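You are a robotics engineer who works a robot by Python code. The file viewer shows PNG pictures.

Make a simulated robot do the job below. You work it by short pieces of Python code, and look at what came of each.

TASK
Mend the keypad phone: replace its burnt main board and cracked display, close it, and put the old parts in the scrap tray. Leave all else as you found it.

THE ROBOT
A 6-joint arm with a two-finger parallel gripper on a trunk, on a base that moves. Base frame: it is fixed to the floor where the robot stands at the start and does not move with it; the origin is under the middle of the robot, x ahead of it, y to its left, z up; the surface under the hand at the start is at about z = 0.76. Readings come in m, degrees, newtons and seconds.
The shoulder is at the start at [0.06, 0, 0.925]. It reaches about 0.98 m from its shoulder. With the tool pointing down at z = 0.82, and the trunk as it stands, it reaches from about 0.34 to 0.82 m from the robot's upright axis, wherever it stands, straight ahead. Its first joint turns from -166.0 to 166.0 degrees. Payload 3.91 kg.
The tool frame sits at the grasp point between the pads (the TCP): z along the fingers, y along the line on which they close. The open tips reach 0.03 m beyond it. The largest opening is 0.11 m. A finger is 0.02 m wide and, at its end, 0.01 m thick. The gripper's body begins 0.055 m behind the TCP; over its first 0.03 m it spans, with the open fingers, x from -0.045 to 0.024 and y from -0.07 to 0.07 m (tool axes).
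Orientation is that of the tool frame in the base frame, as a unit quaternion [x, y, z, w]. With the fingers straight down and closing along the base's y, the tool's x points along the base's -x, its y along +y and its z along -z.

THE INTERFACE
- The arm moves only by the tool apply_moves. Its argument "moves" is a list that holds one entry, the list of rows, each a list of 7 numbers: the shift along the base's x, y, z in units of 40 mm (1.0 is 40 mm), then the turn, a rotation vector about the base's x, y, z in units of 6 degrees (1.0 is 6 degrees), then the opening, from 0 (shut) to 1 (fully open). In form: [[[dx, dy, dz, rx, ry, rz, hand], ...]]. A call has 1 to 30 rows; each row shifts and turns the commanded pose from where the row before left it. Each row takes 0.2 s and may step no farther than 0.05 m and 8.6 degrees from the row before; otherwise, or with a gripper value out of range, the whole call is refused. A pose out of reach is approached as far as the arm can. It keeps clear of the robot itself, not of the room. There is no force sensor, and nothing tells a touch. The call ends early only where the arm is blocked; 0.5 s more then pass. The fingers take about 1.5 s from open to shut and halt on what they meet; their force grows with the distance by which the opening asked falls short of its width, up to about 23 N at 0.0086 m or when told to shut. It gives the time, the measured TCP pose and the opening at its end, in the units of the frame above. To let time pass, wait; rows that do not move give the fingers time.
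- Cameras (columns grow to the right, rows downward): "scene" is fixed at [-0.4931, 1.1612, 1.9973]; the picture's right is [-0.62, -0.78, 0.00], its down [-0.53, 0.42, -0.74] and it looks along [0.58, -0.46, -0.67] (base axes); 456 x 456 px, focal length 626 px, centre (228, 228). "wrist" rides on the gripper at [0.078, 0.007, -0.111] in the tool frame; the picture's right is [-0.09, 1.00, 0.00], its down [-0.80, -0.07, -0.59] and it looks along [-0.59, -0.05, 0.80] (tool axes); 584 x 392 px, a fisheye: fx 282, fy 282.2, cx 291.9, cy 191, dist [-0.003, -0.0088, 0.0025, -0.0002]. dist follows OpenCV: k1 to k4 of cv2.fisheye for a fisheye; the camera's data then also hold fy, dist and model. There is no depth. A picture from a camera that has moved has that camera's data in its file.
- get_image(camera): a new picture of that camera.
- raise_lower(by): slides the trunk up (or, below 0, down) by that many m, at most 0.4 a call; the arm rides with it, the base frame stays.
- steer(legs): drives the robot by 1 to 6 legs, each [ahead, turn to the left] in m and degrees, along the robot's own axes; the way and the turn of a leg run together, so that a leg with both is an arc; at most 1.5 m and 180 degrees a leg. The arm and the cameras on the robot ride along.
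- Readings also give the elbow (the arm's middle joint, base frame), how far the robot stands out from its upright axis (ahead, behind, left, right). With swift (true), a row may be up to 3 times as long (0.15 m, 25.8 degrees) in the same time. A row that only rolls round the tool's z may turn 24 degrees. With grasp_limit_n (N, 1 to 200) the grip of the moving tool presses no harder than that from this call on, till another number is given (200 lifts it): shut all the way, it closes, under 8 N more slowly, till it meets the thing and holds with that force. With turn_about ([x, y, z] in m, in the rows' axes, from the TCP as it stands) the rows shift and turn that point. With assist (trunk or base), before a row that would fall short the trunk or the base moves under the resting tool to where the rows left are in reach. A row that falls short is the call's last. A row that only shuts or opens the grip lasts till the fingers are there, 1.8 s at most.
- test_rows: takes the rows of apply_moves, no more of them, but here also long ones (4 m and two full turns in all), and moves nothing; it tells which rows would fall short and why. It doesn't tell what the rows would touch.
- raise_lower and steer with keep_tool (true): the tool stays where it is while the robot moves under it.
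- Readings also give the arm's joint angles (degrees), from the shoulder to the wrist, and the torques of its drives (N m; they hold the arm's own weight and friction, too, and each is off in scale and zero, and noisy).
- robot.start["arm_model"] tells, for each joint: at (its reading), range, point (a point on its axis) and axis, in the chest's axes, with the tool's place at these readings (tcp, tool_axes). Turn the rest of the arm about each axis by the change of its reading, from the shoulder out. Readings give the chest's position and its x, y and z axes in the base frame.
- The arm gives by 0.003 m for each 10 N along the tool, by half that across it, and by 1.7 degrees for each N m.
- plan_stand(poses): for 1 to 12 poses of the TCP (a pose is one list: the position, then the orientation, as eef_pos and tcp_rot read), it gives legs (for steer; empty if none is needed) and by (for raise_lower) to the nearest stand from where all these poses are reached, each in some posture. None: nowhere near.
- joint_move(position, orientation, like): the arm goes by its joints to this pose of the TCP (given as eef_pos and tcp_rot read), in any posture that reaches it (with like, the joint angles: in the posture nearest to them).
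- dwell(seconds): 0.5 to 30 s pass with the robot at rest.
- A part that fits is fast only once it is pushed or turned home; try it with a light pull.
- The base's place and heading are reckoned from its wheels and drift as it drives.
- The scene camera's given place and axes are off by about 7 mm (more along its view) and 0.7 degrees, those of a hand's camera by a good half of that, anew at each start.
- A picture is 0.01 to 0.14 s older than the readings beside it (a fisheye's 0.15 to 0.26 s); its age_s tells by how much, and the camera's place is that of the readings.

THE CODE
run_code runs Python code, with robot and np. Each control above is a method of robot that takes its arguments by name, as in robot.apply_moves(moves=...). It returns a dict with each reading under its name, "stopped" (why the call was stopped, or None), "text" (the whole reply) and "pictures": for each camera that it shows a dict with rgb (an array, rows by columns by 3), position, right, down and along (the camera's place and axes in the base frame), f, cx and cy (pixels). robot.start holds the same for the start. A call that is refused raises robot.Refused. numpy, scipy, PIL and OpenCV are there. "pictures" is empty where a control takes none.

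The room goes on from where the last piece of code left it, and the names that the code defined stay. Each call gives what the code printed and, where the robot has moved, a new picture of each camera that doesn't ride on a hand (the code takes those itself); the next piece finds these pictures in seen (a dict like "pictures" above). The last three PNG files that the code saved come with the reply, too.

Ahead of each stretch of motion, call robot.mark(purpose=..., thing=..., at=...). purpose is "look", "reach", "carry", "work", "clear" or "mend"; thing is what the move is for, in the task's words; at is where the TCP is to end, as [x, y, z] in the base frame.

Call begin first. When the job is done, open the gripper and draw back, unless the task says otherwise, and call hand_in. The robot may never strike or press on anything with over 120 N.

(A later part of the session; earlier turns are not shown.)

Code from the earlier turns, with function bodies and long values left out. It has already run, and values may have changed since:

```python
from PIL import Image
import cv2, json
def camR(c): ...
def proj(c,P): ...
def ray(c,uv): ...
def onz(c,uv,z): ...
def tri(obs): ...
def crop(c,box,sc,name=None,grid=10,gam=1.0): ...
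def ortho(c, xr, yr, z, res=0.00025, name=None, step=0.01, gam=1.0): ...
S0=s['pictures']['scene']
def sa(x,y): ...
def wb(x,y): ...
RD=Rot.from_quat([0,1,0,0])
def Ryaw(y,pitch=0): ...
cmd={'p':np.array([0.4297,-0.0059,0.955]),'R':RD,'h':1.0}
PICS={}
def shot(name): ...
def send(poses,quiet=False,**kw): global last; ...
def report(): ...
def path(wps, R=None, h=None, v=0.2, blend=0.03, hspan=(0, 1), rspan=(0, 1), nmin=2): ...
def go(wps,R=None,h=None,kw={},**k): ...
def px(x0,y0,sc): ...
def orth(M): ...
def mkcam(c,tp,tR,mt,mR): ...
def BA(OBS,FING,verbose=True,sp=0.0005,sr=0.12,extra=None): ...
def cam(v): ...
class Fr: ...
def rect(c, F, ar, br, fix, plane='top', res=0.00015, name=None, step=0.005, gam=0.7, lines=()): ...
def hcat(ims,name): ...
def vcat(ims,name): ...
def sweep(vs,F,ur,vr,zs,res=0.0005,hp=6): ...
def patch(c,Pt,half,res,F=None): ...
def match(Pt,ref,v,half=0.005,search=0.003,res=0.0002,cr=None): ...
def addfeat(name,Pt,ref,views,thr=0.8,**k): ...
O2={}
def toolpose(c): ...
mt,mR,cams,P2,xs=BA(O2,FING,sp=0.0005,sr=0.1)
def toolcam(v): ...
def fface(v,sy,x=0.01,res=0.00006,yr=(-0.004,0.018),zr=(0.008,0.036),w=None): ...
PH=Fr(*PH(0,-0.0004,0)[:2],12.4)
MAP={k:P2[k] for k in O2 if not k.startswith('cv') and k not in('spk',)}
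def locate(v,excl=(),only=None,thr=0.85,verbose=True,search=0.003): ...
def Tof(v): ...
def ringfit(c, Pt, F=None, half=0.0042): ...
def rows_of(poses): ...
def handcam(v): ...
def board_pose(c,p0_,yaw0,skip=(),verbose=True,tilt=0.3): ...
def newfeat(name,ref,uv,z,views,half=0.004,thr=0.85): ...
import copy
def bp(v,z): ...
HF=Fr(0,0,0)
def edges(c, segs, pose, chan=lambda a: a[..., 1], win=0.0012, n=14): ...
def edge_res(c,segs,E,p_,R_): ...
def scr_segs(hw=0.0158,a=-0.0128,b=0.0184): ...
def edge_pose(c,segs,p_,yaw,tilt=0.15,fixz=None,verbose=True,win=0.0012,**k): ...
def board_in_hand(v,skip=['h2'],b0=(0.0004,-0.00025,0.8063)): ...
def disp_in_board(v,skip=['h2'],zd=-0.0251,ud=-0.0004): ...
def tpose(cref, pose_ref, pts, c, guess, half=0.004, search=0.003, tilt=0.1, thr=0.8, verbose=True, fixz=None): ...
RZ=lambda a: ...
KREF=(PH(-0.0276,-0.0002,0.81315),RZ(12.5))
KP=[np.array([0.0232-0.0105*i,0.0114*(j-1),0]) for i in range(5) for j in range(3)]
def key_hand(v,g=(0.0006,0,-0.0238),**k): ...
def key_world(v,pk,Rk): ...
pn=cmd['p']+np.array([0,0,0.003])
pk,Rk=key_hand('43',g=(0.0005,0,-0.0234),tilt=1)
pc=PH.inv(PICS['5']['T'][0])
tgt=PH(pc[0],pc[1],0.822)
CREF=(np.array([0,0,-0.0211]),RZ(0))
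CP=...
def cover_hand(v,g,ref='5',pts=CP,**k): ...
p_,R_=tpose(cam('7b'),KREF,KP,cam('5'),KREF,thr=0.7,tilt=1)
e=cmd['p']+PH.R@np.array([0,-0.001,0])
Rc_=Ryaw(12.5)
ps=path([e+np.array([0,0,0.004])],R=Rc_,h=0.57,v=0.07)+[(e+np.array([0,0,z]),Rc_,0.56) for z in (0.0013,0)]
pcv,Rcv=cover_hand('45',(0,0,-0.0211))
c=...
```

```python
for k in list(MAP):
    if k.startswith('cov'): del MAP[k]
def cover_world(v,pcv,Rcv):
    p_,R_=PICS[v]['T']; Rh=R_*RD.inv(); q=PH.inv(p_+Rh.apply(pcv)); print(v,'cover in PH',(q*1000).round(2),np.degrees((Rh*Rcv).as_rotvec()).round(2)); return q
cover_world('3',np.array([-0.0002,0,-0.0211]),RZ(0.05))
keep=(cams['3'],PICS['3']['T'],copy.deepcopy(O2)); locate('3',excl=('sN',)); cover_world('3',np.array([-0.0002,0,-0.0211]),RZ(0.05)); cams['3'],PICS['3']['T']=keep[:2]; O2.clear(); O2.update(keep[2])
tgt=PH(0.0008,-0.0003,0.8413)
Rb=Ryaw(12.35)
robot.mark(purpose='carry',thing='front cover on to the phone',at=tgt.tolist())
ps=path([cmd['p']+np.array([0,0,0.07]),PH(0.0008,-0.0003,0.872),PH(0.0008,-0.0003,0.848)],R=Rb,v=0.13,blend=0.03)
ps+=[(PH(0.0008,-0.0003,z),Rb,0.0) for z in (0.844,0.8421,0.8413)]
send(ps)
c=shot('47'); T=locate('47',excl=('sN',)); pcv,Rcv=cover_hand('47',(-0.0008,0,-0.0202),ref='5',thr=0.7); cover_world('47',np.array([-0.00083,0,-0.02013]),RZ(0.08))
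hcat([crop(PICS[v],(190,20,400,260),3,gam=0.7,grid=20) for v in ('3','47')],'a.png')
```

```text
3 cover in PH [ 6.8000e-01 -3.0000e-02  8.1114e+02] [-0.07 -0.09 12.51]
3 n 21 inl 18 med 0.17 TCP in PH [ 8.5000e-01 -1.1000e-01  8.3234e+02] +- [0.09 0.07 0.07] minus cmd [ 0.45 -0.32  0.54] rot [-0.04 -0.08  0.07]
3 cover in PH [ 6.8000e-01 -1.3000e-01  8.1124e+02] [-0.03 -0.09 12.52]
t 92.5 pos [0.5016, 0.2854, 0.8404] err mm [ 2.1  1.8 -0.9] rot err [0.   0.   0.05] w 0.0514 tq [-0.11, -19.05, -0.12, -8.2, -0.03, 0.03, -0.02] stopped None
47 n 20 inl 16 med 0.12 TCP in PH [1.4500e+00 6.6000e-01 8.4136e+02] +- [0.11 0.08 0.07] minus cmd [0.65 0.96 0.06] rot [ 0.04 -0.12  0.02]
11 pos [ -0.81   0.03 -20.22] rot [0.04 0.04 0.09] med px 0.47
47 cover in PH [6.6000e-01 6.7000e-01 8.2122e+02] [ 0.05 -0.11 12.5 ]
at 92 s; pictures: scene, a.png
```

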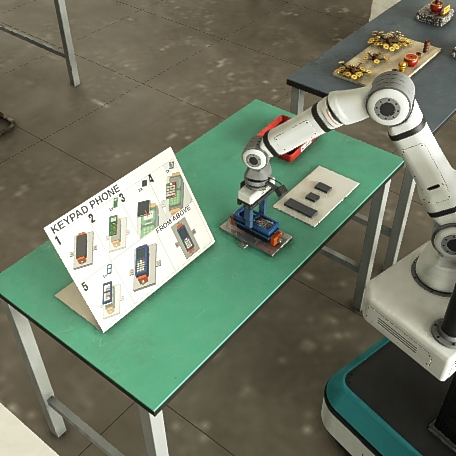

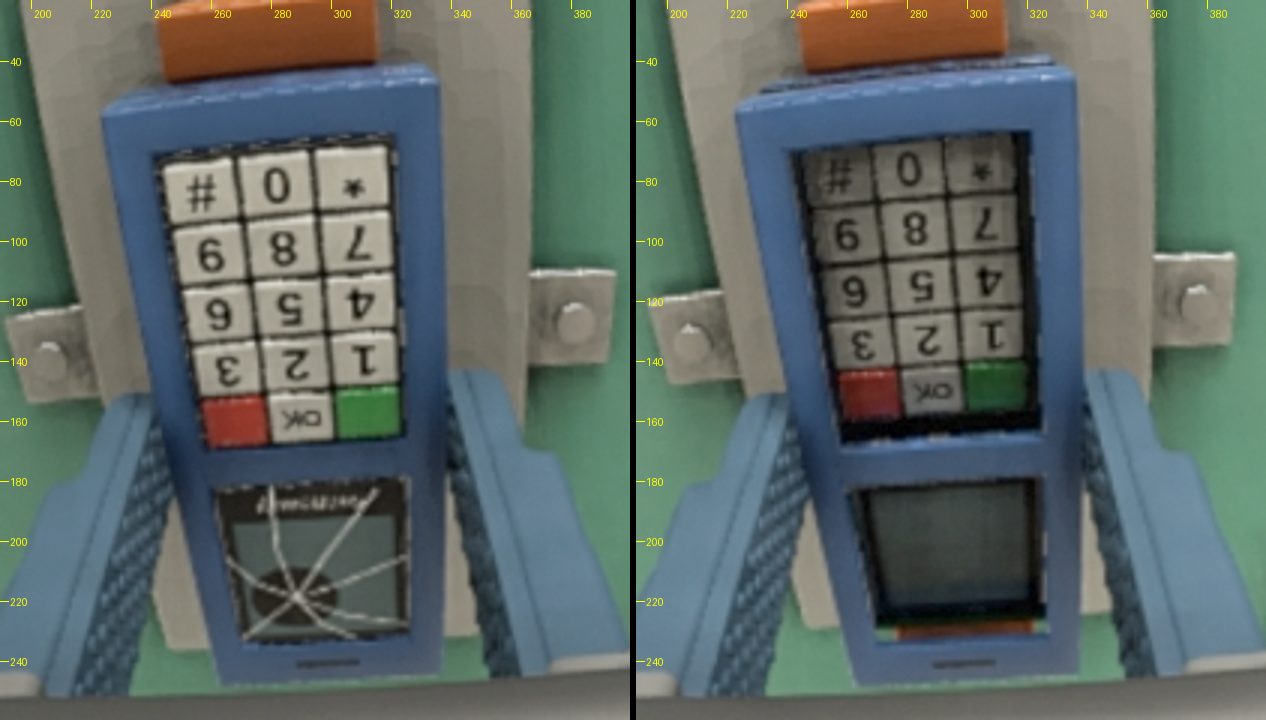

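```python
p1=cmd['p']+PH.R@np.array([0.0001,-0.0007,-0.0005]); p2_=p1+np.array([0,0,-0.001])
robot.mark(purpose='carry',thing='front cover on to the phone',at=p2_.tolist())
send([(p1,cmd['R'],0),(p2_,cmd['R'],0)])
c=shot('48'); T=locate('48',excl=('sN',)); q=cover_world('48',np.array([-0.00083,0,-0.02013]),RZ(0.08))
KPm=[m for m in KP if m[0]>-0.012]
p_,R_=tpose(cam('7b'),KREF,KPm,cam('48'),KREF,thr=0.7,verbose=False,fixz=0.81315); print('keypad',(PH.inv(p_)*1000).round(2),np.degrees(R_.as_rotvec()).round(2))
p_,R_=tpose(cam('7b'),KREF,KPm,cam('3'),KREF,thr=0.7,verbose=False,fixz=0.81315); print('keypad as found',(PH.inv(p_)*1000).round(2),np.degrees(R_.as_rotvec()).round(2))
```

```text
t 93.1 pos [0.5007, 0.2843, 0.8395] err mm [ 0.9  1.4 -0.3] rot err [0.   0.   0.05] w 0.0514 tq [-0.08, -19.52, 0.02, -7.84, -0.01, 0.11, -0.07] stopped None
48 n 20 inl 16 med 0.18 TCP in PH [ 1.5600e+00 -8.2000e-01  8.4063e+02] +- [0.11 0.08 0.08] minus cmd [0.66 0.18 0.83] rot [ 0.06 -0.11  0.03]
48 cover in PH [ 7.700e-01 -8.000e-01  8.205e+02] [ 0.08 -0.1  12.51]
keypad [-2.7540e+01 -5.0000e-01  8.1315e+02] [1.000e-02 6.000e-02 1.247e+01]
keypad as found [-2.7710e+01 -2.0000e-01  8.1315e+02] [-1.000e-02 -0.000e+00  1.258e+01]
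at 93 s; pictures: scene
```

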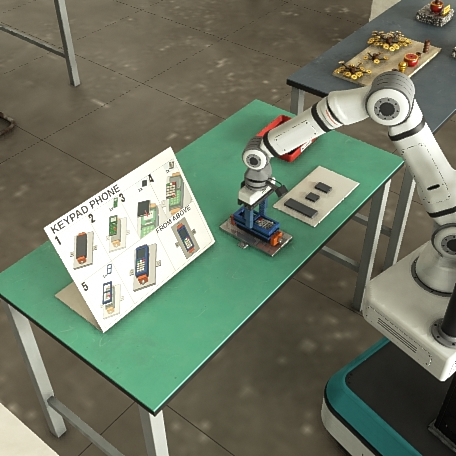

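```python
p0_=cmd['p']+PH.R@np.array([0,0.00035,0])
end=p0_+np.array([0,0,-0.009])
robot.mark(purpose='work',thing='lower the front cover on to the shell',at=end.tolist())
send([(p0_+np.array([0,0,-z]),cmd['R'],0) for z in (0.0004,0.0014,0.0028,0.0043,0.0058,0.0072,0.0083,0.009)])
c=shot('49'); T=locate('49',excl=('sN',)); pcv,Rcv=cover_hand('49',(-0.0008,0,-0.0202),ref='5',thr=0.7,tilt=1); q=cover_world('49',np.array([-0.00083,0,-0.02013]),RZ(0.08))
hcat([crop(PICS[v],(190,20,400,260),3,gam=0.7,grid=20) for v in ('3','49')],'a.png')
```

```text
t 94.9 pos [0.4999, 0.2842, 0.8321] err mm [0.2 0.9 1.3] rot err [-0.11 -0.01  0.05] w 0.0514 tq [0.03, -18.54, 0.01, -6.89, -0.05, -0.18, -0.03] stopped None
49 n 20 inl 18 med 0.11 TCP in PH [ 1.5200e+00 -2.8000e-01  8.3235e+02] +- [0.09 0.07 0.07] minus cmd [0.62 0.37 1.55] rot [ 0.04 -0.18  0.02]
7 pos [ -1.44  -0.16 -19.01] rot [0.82 0.62 0.48] med px 0.53
49 cover in PH [ 7.5000e-01 -2.7000e-01  8.1222e+02] [ 0.06 -0.18 12.5 ]
at 95 s; pictures: scene, a.png
```

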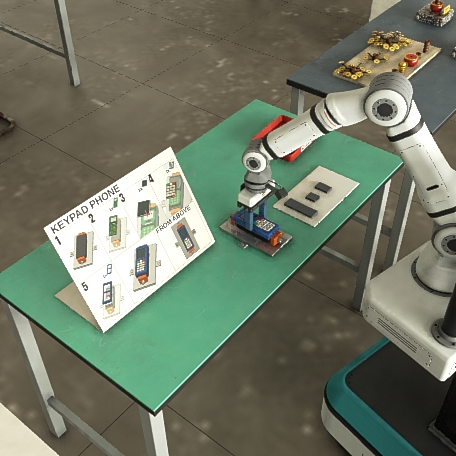

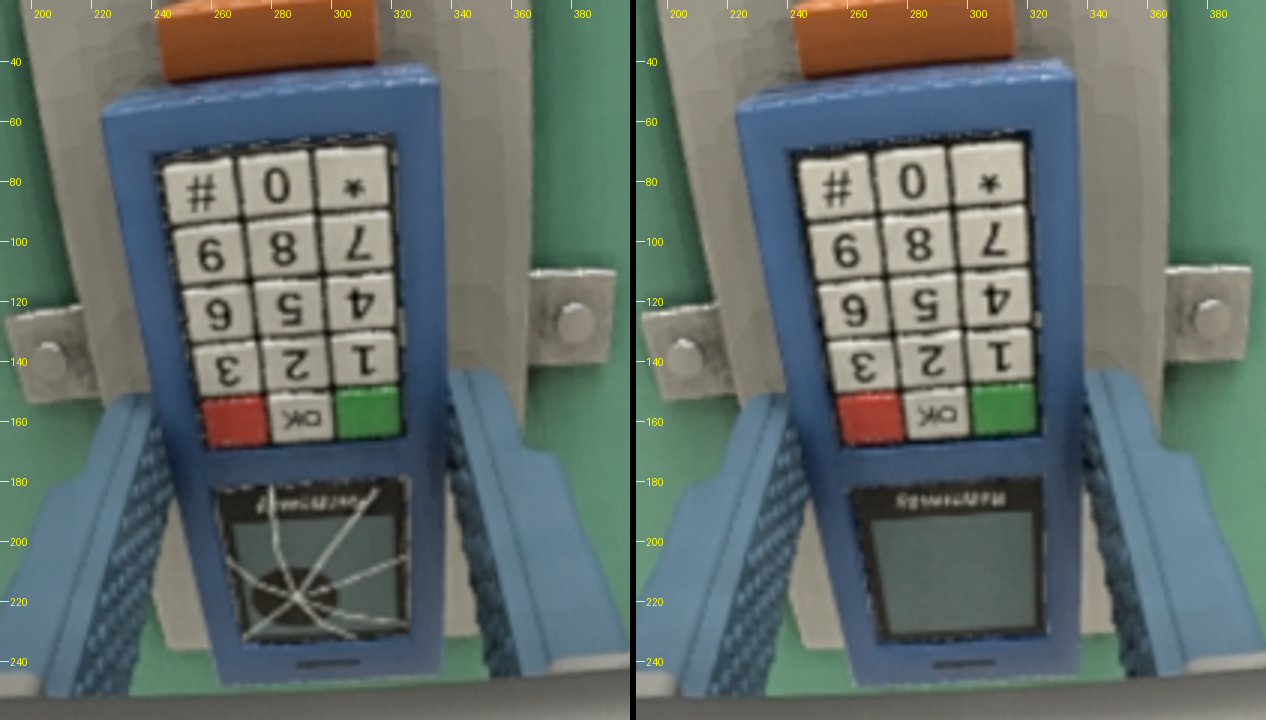

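```python
p0_=cmd['p'].copy()
robot.mark(purpose='work',thing='press the front cover home',at=(p0_+np.array([0,0,-0.0048])).tolist())
send([(p0_+np.array([0,0,-z]),cmd['R'],0) for z in (0.0012,0.0026,0.0038,0.0048)])
c=shot('50'); T=locate('50',excl=('sN',))
CPs=[np.array([a,b,0])/1000 for a,b in [(57,5),(57,-5),(57,0),(-62,24),(-62,-24),(62,23),(62,-23),(-61,23),(-61,-23)]]
def cov_shift(v,ref='47'):
    return tpose(handcam(ref),(np.array([-0.00083,0,-0.02013]),RZ(0.08)),CPs,handcam(v),(np.array([-0.00083,0,-0.02013]),RZ(0.08)),half=0.003,search=0.002,thr=0.7,tilt=0.3)
for v in ('48','49','50'): pcv,Rcv=cov_shift(v); cover_world(v,pcv,Rcv)
hcat([crop(PICS[v],(190,20,400,260),3,gam=0.7,grid=20) for v in ('3','50')],'a.png')
```

```text
t 95.8 pos [0.4998, 0.2842, 0.8321] err mm [0.1 0.9 6.1] rot err [ 0.01 -0.11  0.05] w 0.0514 tq [-2.33, -11.49, 0.01, -3.59, 0.41, -0.01, 0.01] stopped None
50 n 18 inl 15 med 0.11 TCP in PH [ 1.4400e+00 -1.1000e-01  8.3145e+02] +- [0.09 0.07 0.07] minus cmd [0.54 0.54 5.45] rot [ 0.07 -0.21  0.04]
9 pos [ -0.77   0.   -20.34] rot [ 0.02 -0.13  0.09] med px 0.13
48 cover in PH [ 8.300e-01 -8.000e-01  8.203e+02] [ 0.11 -0.22 12.52]
9 pos [ -0.72  -0.   -20.32] rot [ 0.02 -0.04  0.09] med px 0.14
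49 cover in PH [ 8.6000e-01 -2.7000e-01  8.1203e+02] [ 0.08 -0.21 12.52]
9 pos [ -0.71  -0.04 -20.38] rot [-0.08 -0.06  0.08] med px 0.12
50 cover in PH [ 8.1000e-01 -1.2000e-01  8.1107e+02] [ 0.02 -0.27 12.52]
at 96 s; pictures: scene, a.png
```

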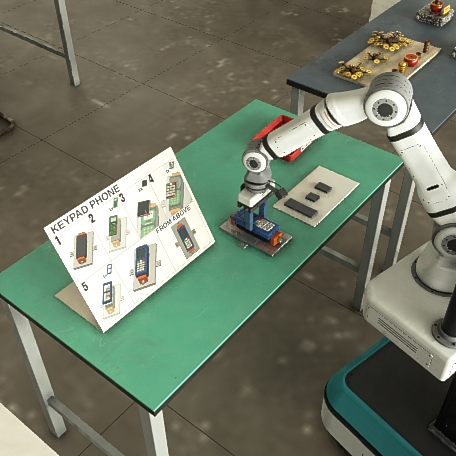

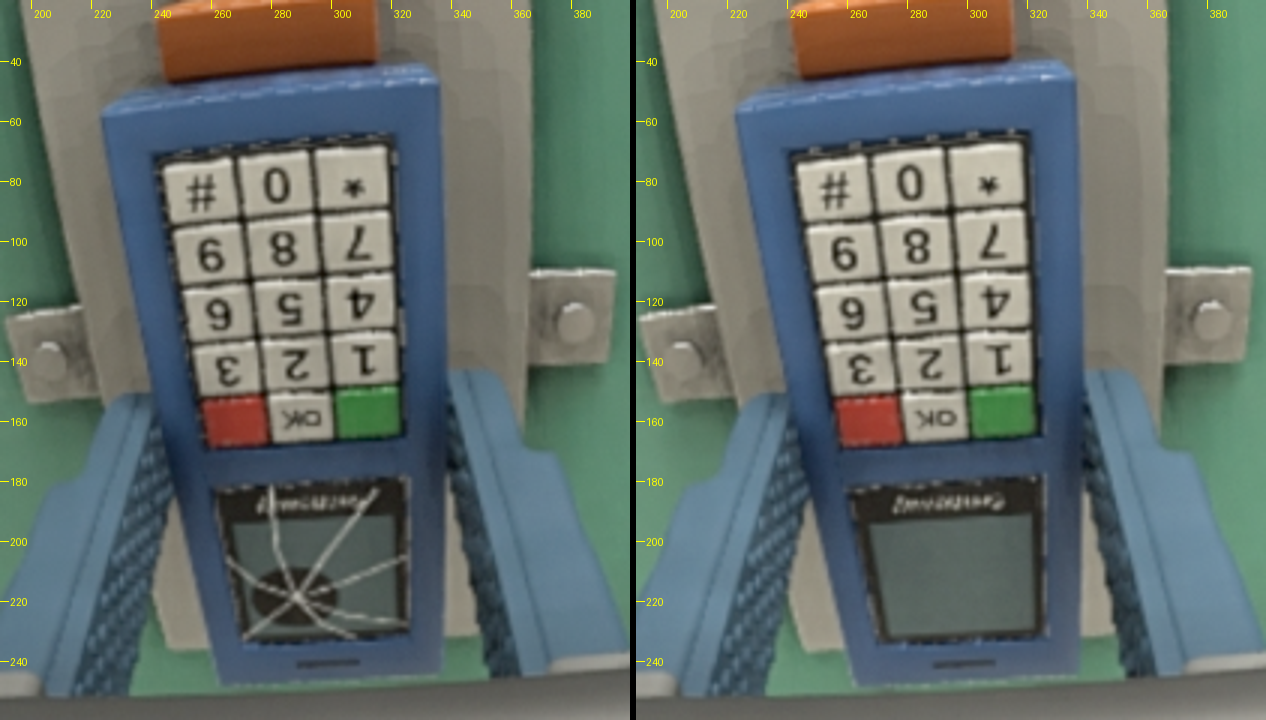

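```python
e=cmd['p'].copy(); e[2]=0.8338
robot.mark(purpose='work',thing='light pull on the front cover',at=e.tolist())
send([(np.r_[e[:2],z],cmd['R'],0) for z in (0.8285,0.831,0.8327,0.8338)])
c=shot('51'); T=locate('51',excl=('sN',)); pcv,Rcv=cov_shift('51'); cover_world('51',pcv,Rcv)
```

```text
t 96.8 pos [0.4999, 0.2842, 0.8322] err mm [ 0.2  0.9 -1.6] rot err [0.   0.   0.05] w 0.0514 tq [-0.16, -22.57, -0.1, -8.94, -0.05, 0.11, -0.03] stopped None
51 n 21 inl 17 med 0.09 TCP in PH [ 1.340e+00 -1.000e-01  8.315e+02] +- [0.08 0.07 0.07] minus cmd [ 0.44  0.55 -2.3 ] rot [ 0.06 -0.26  0.04]
9 pos [ -0.68  -0.07 -20.41] rot [-0.03 -0.01  0.07] med px 0.22
51 cover in PH [ 7.5000e-01 -1.5000e-01  8.1108e+02] [ 0.06 -0.26 12.51]
at 97 s; pictures: scene
```

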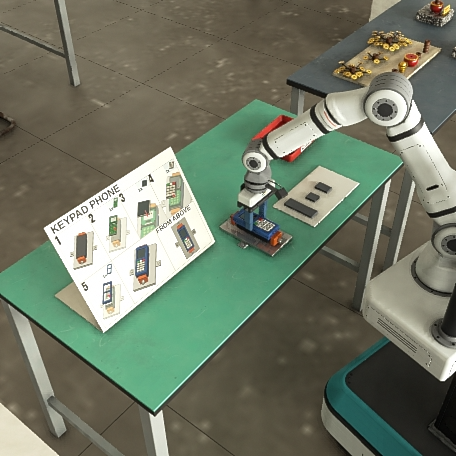

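```python
end=np.array([0.475,0.20,0.955])
robot.mark(purpose='clear',thing='mended phone',at=end.tolist())
pn=cmd['p']+np.array([0,0,-0.0012])
send([(pn,cmd['R'],0.0),(pn,cmd['R'],0.62)],quiet=True)
go([pn+np.array([0,0,0.055]),end],h=1.0,v=0.16,blend=0.035,hspan=(0.1,0.9))
c=shot('52'); crop(c,(0,0,584,392),2,'w.png',grid=0)
```

```text
t 99.3 pos [0.4757, 0.1999, 0.9544] err mm [ 0.7 -0.1 -0.6] rot err [ 0.01 -0.11  0.05] w 0.1095 tq [-0.41, -14.07, -0.1, -8.84, -0.12, 0.19, 0.03] stopped None
at 99 s; pictures: scene, w.png
```

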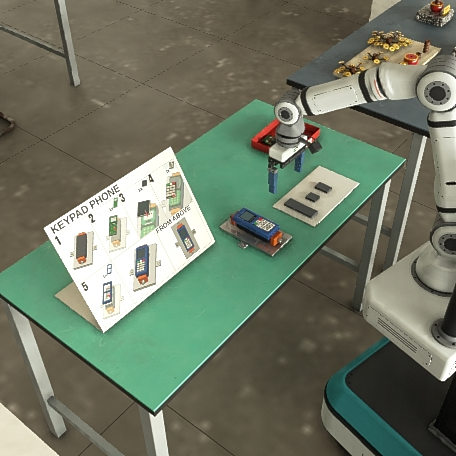

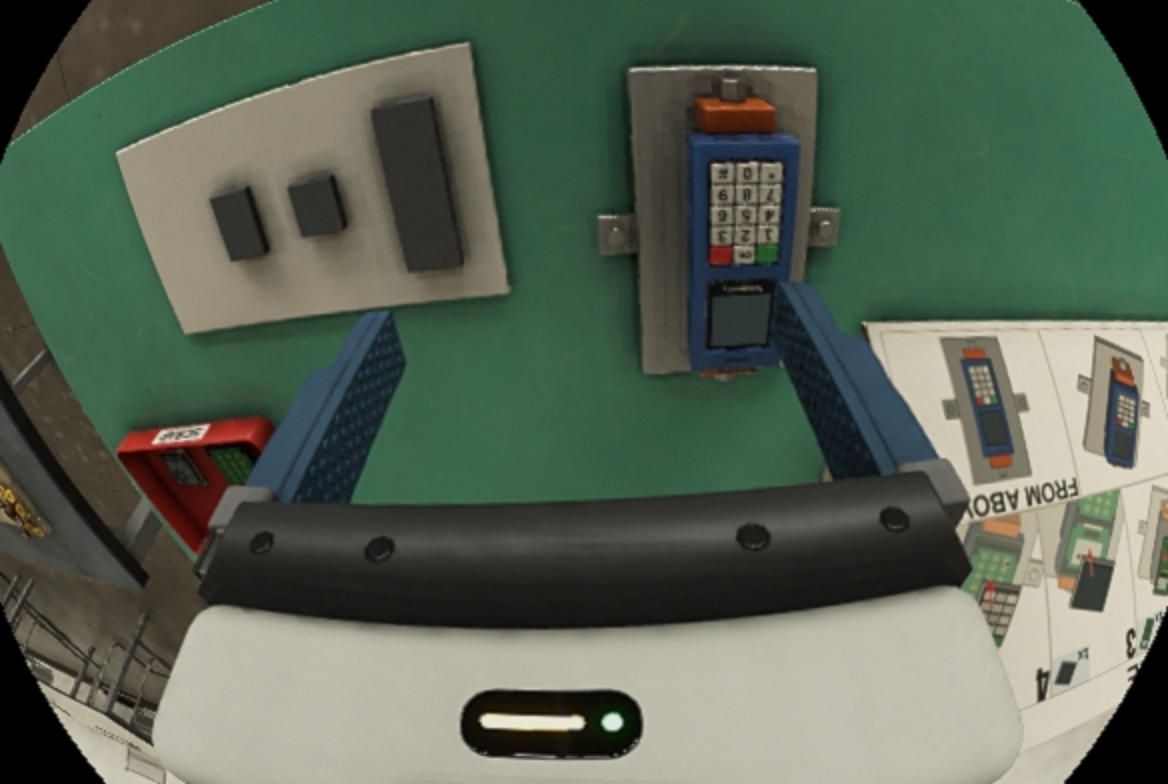

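```python
S=robot.get_image(camera='scene')['pictures']['scene']
hcat([crop(S0,(215,190,295,260),8,gam=0.7,grid=0),crop(S,(215,190,295,260),8,gam=0.7,grid=0)],'a.png')
c=shot('53'); locate('53')
hcat([rect(cam(v),PH,(-0.085,0.075),(-0.035,0.035),0.8112,res=0.00018,gam=0.65) for v in ('1','53')]+[crop(c,(50,195,150,285),7,gam=0.55,grid=0)],'b.png')
d=np.abs(cv2.GaussianBlur(S['rgb'].astype(np.float32),(0,0),1)-cv2.GaussianBlur(S0['rgb'].astype(np.float32),(0,0),1)).max(2)
Image.fromarray(np.clip(d*4,0,255).astype(np.uint8)).resize((912,912)).save('c.png')
```

```text
53 n 18 inl 16 med 0.18 TCP in PH [-38.89 -75.08 954.25] +- [0.32 0.18 0.12] minus cmd [ 2.22  1.59 -0.75] rot [ 0.07 -0.12 -0.  ]
at 99 s; pictures: a.png, b.png, c.png
```

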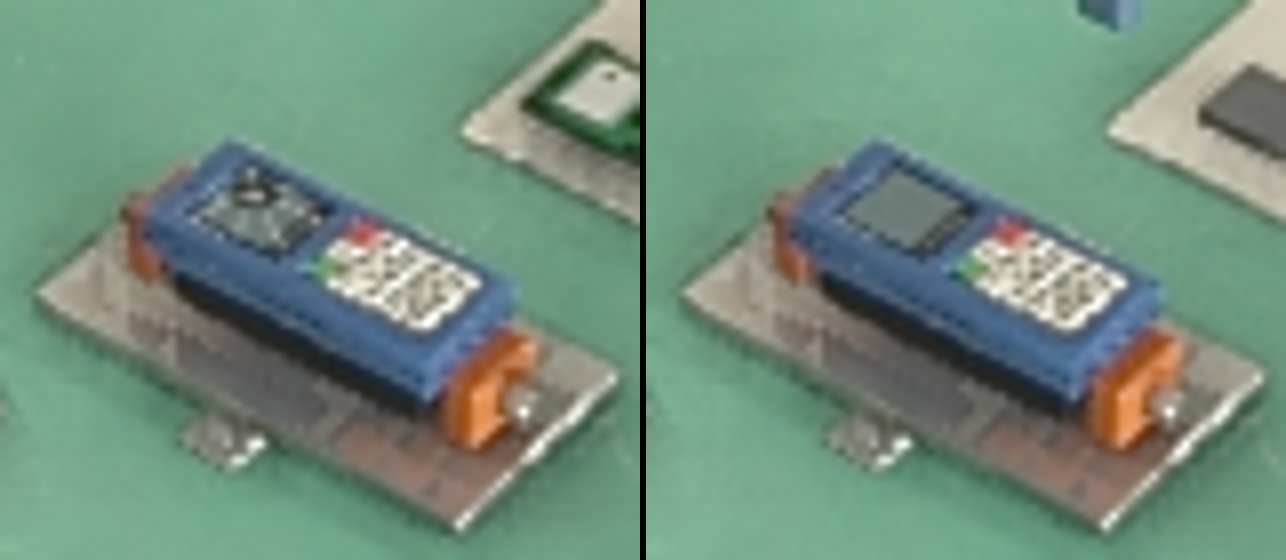

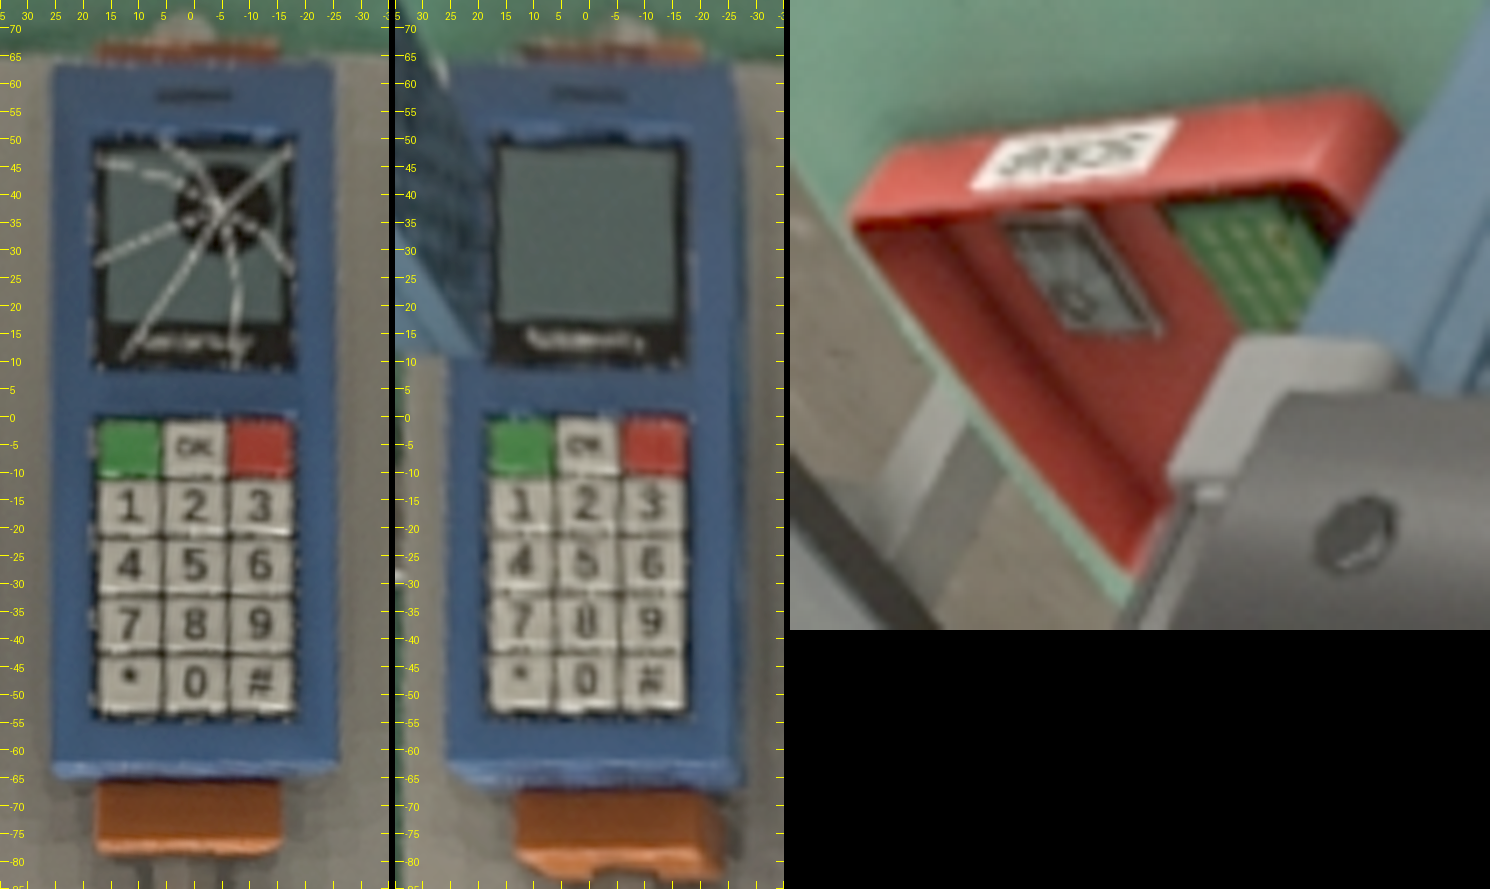

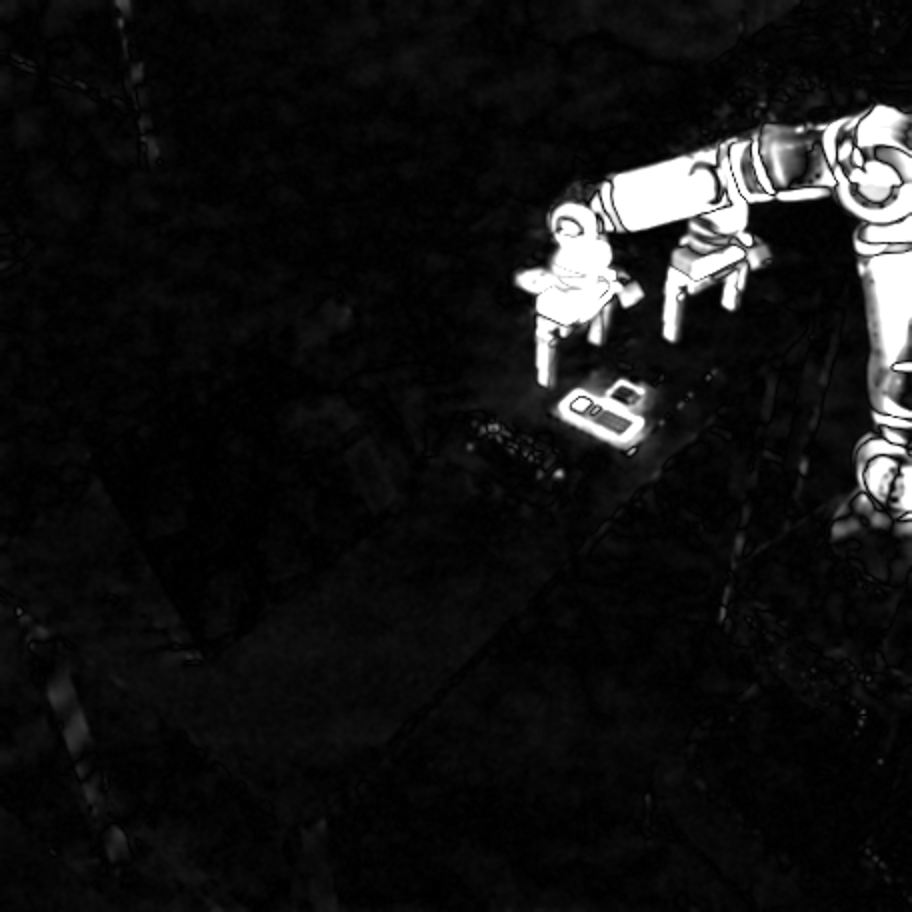

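Request:
hand_in()

```text
Handed in.
```

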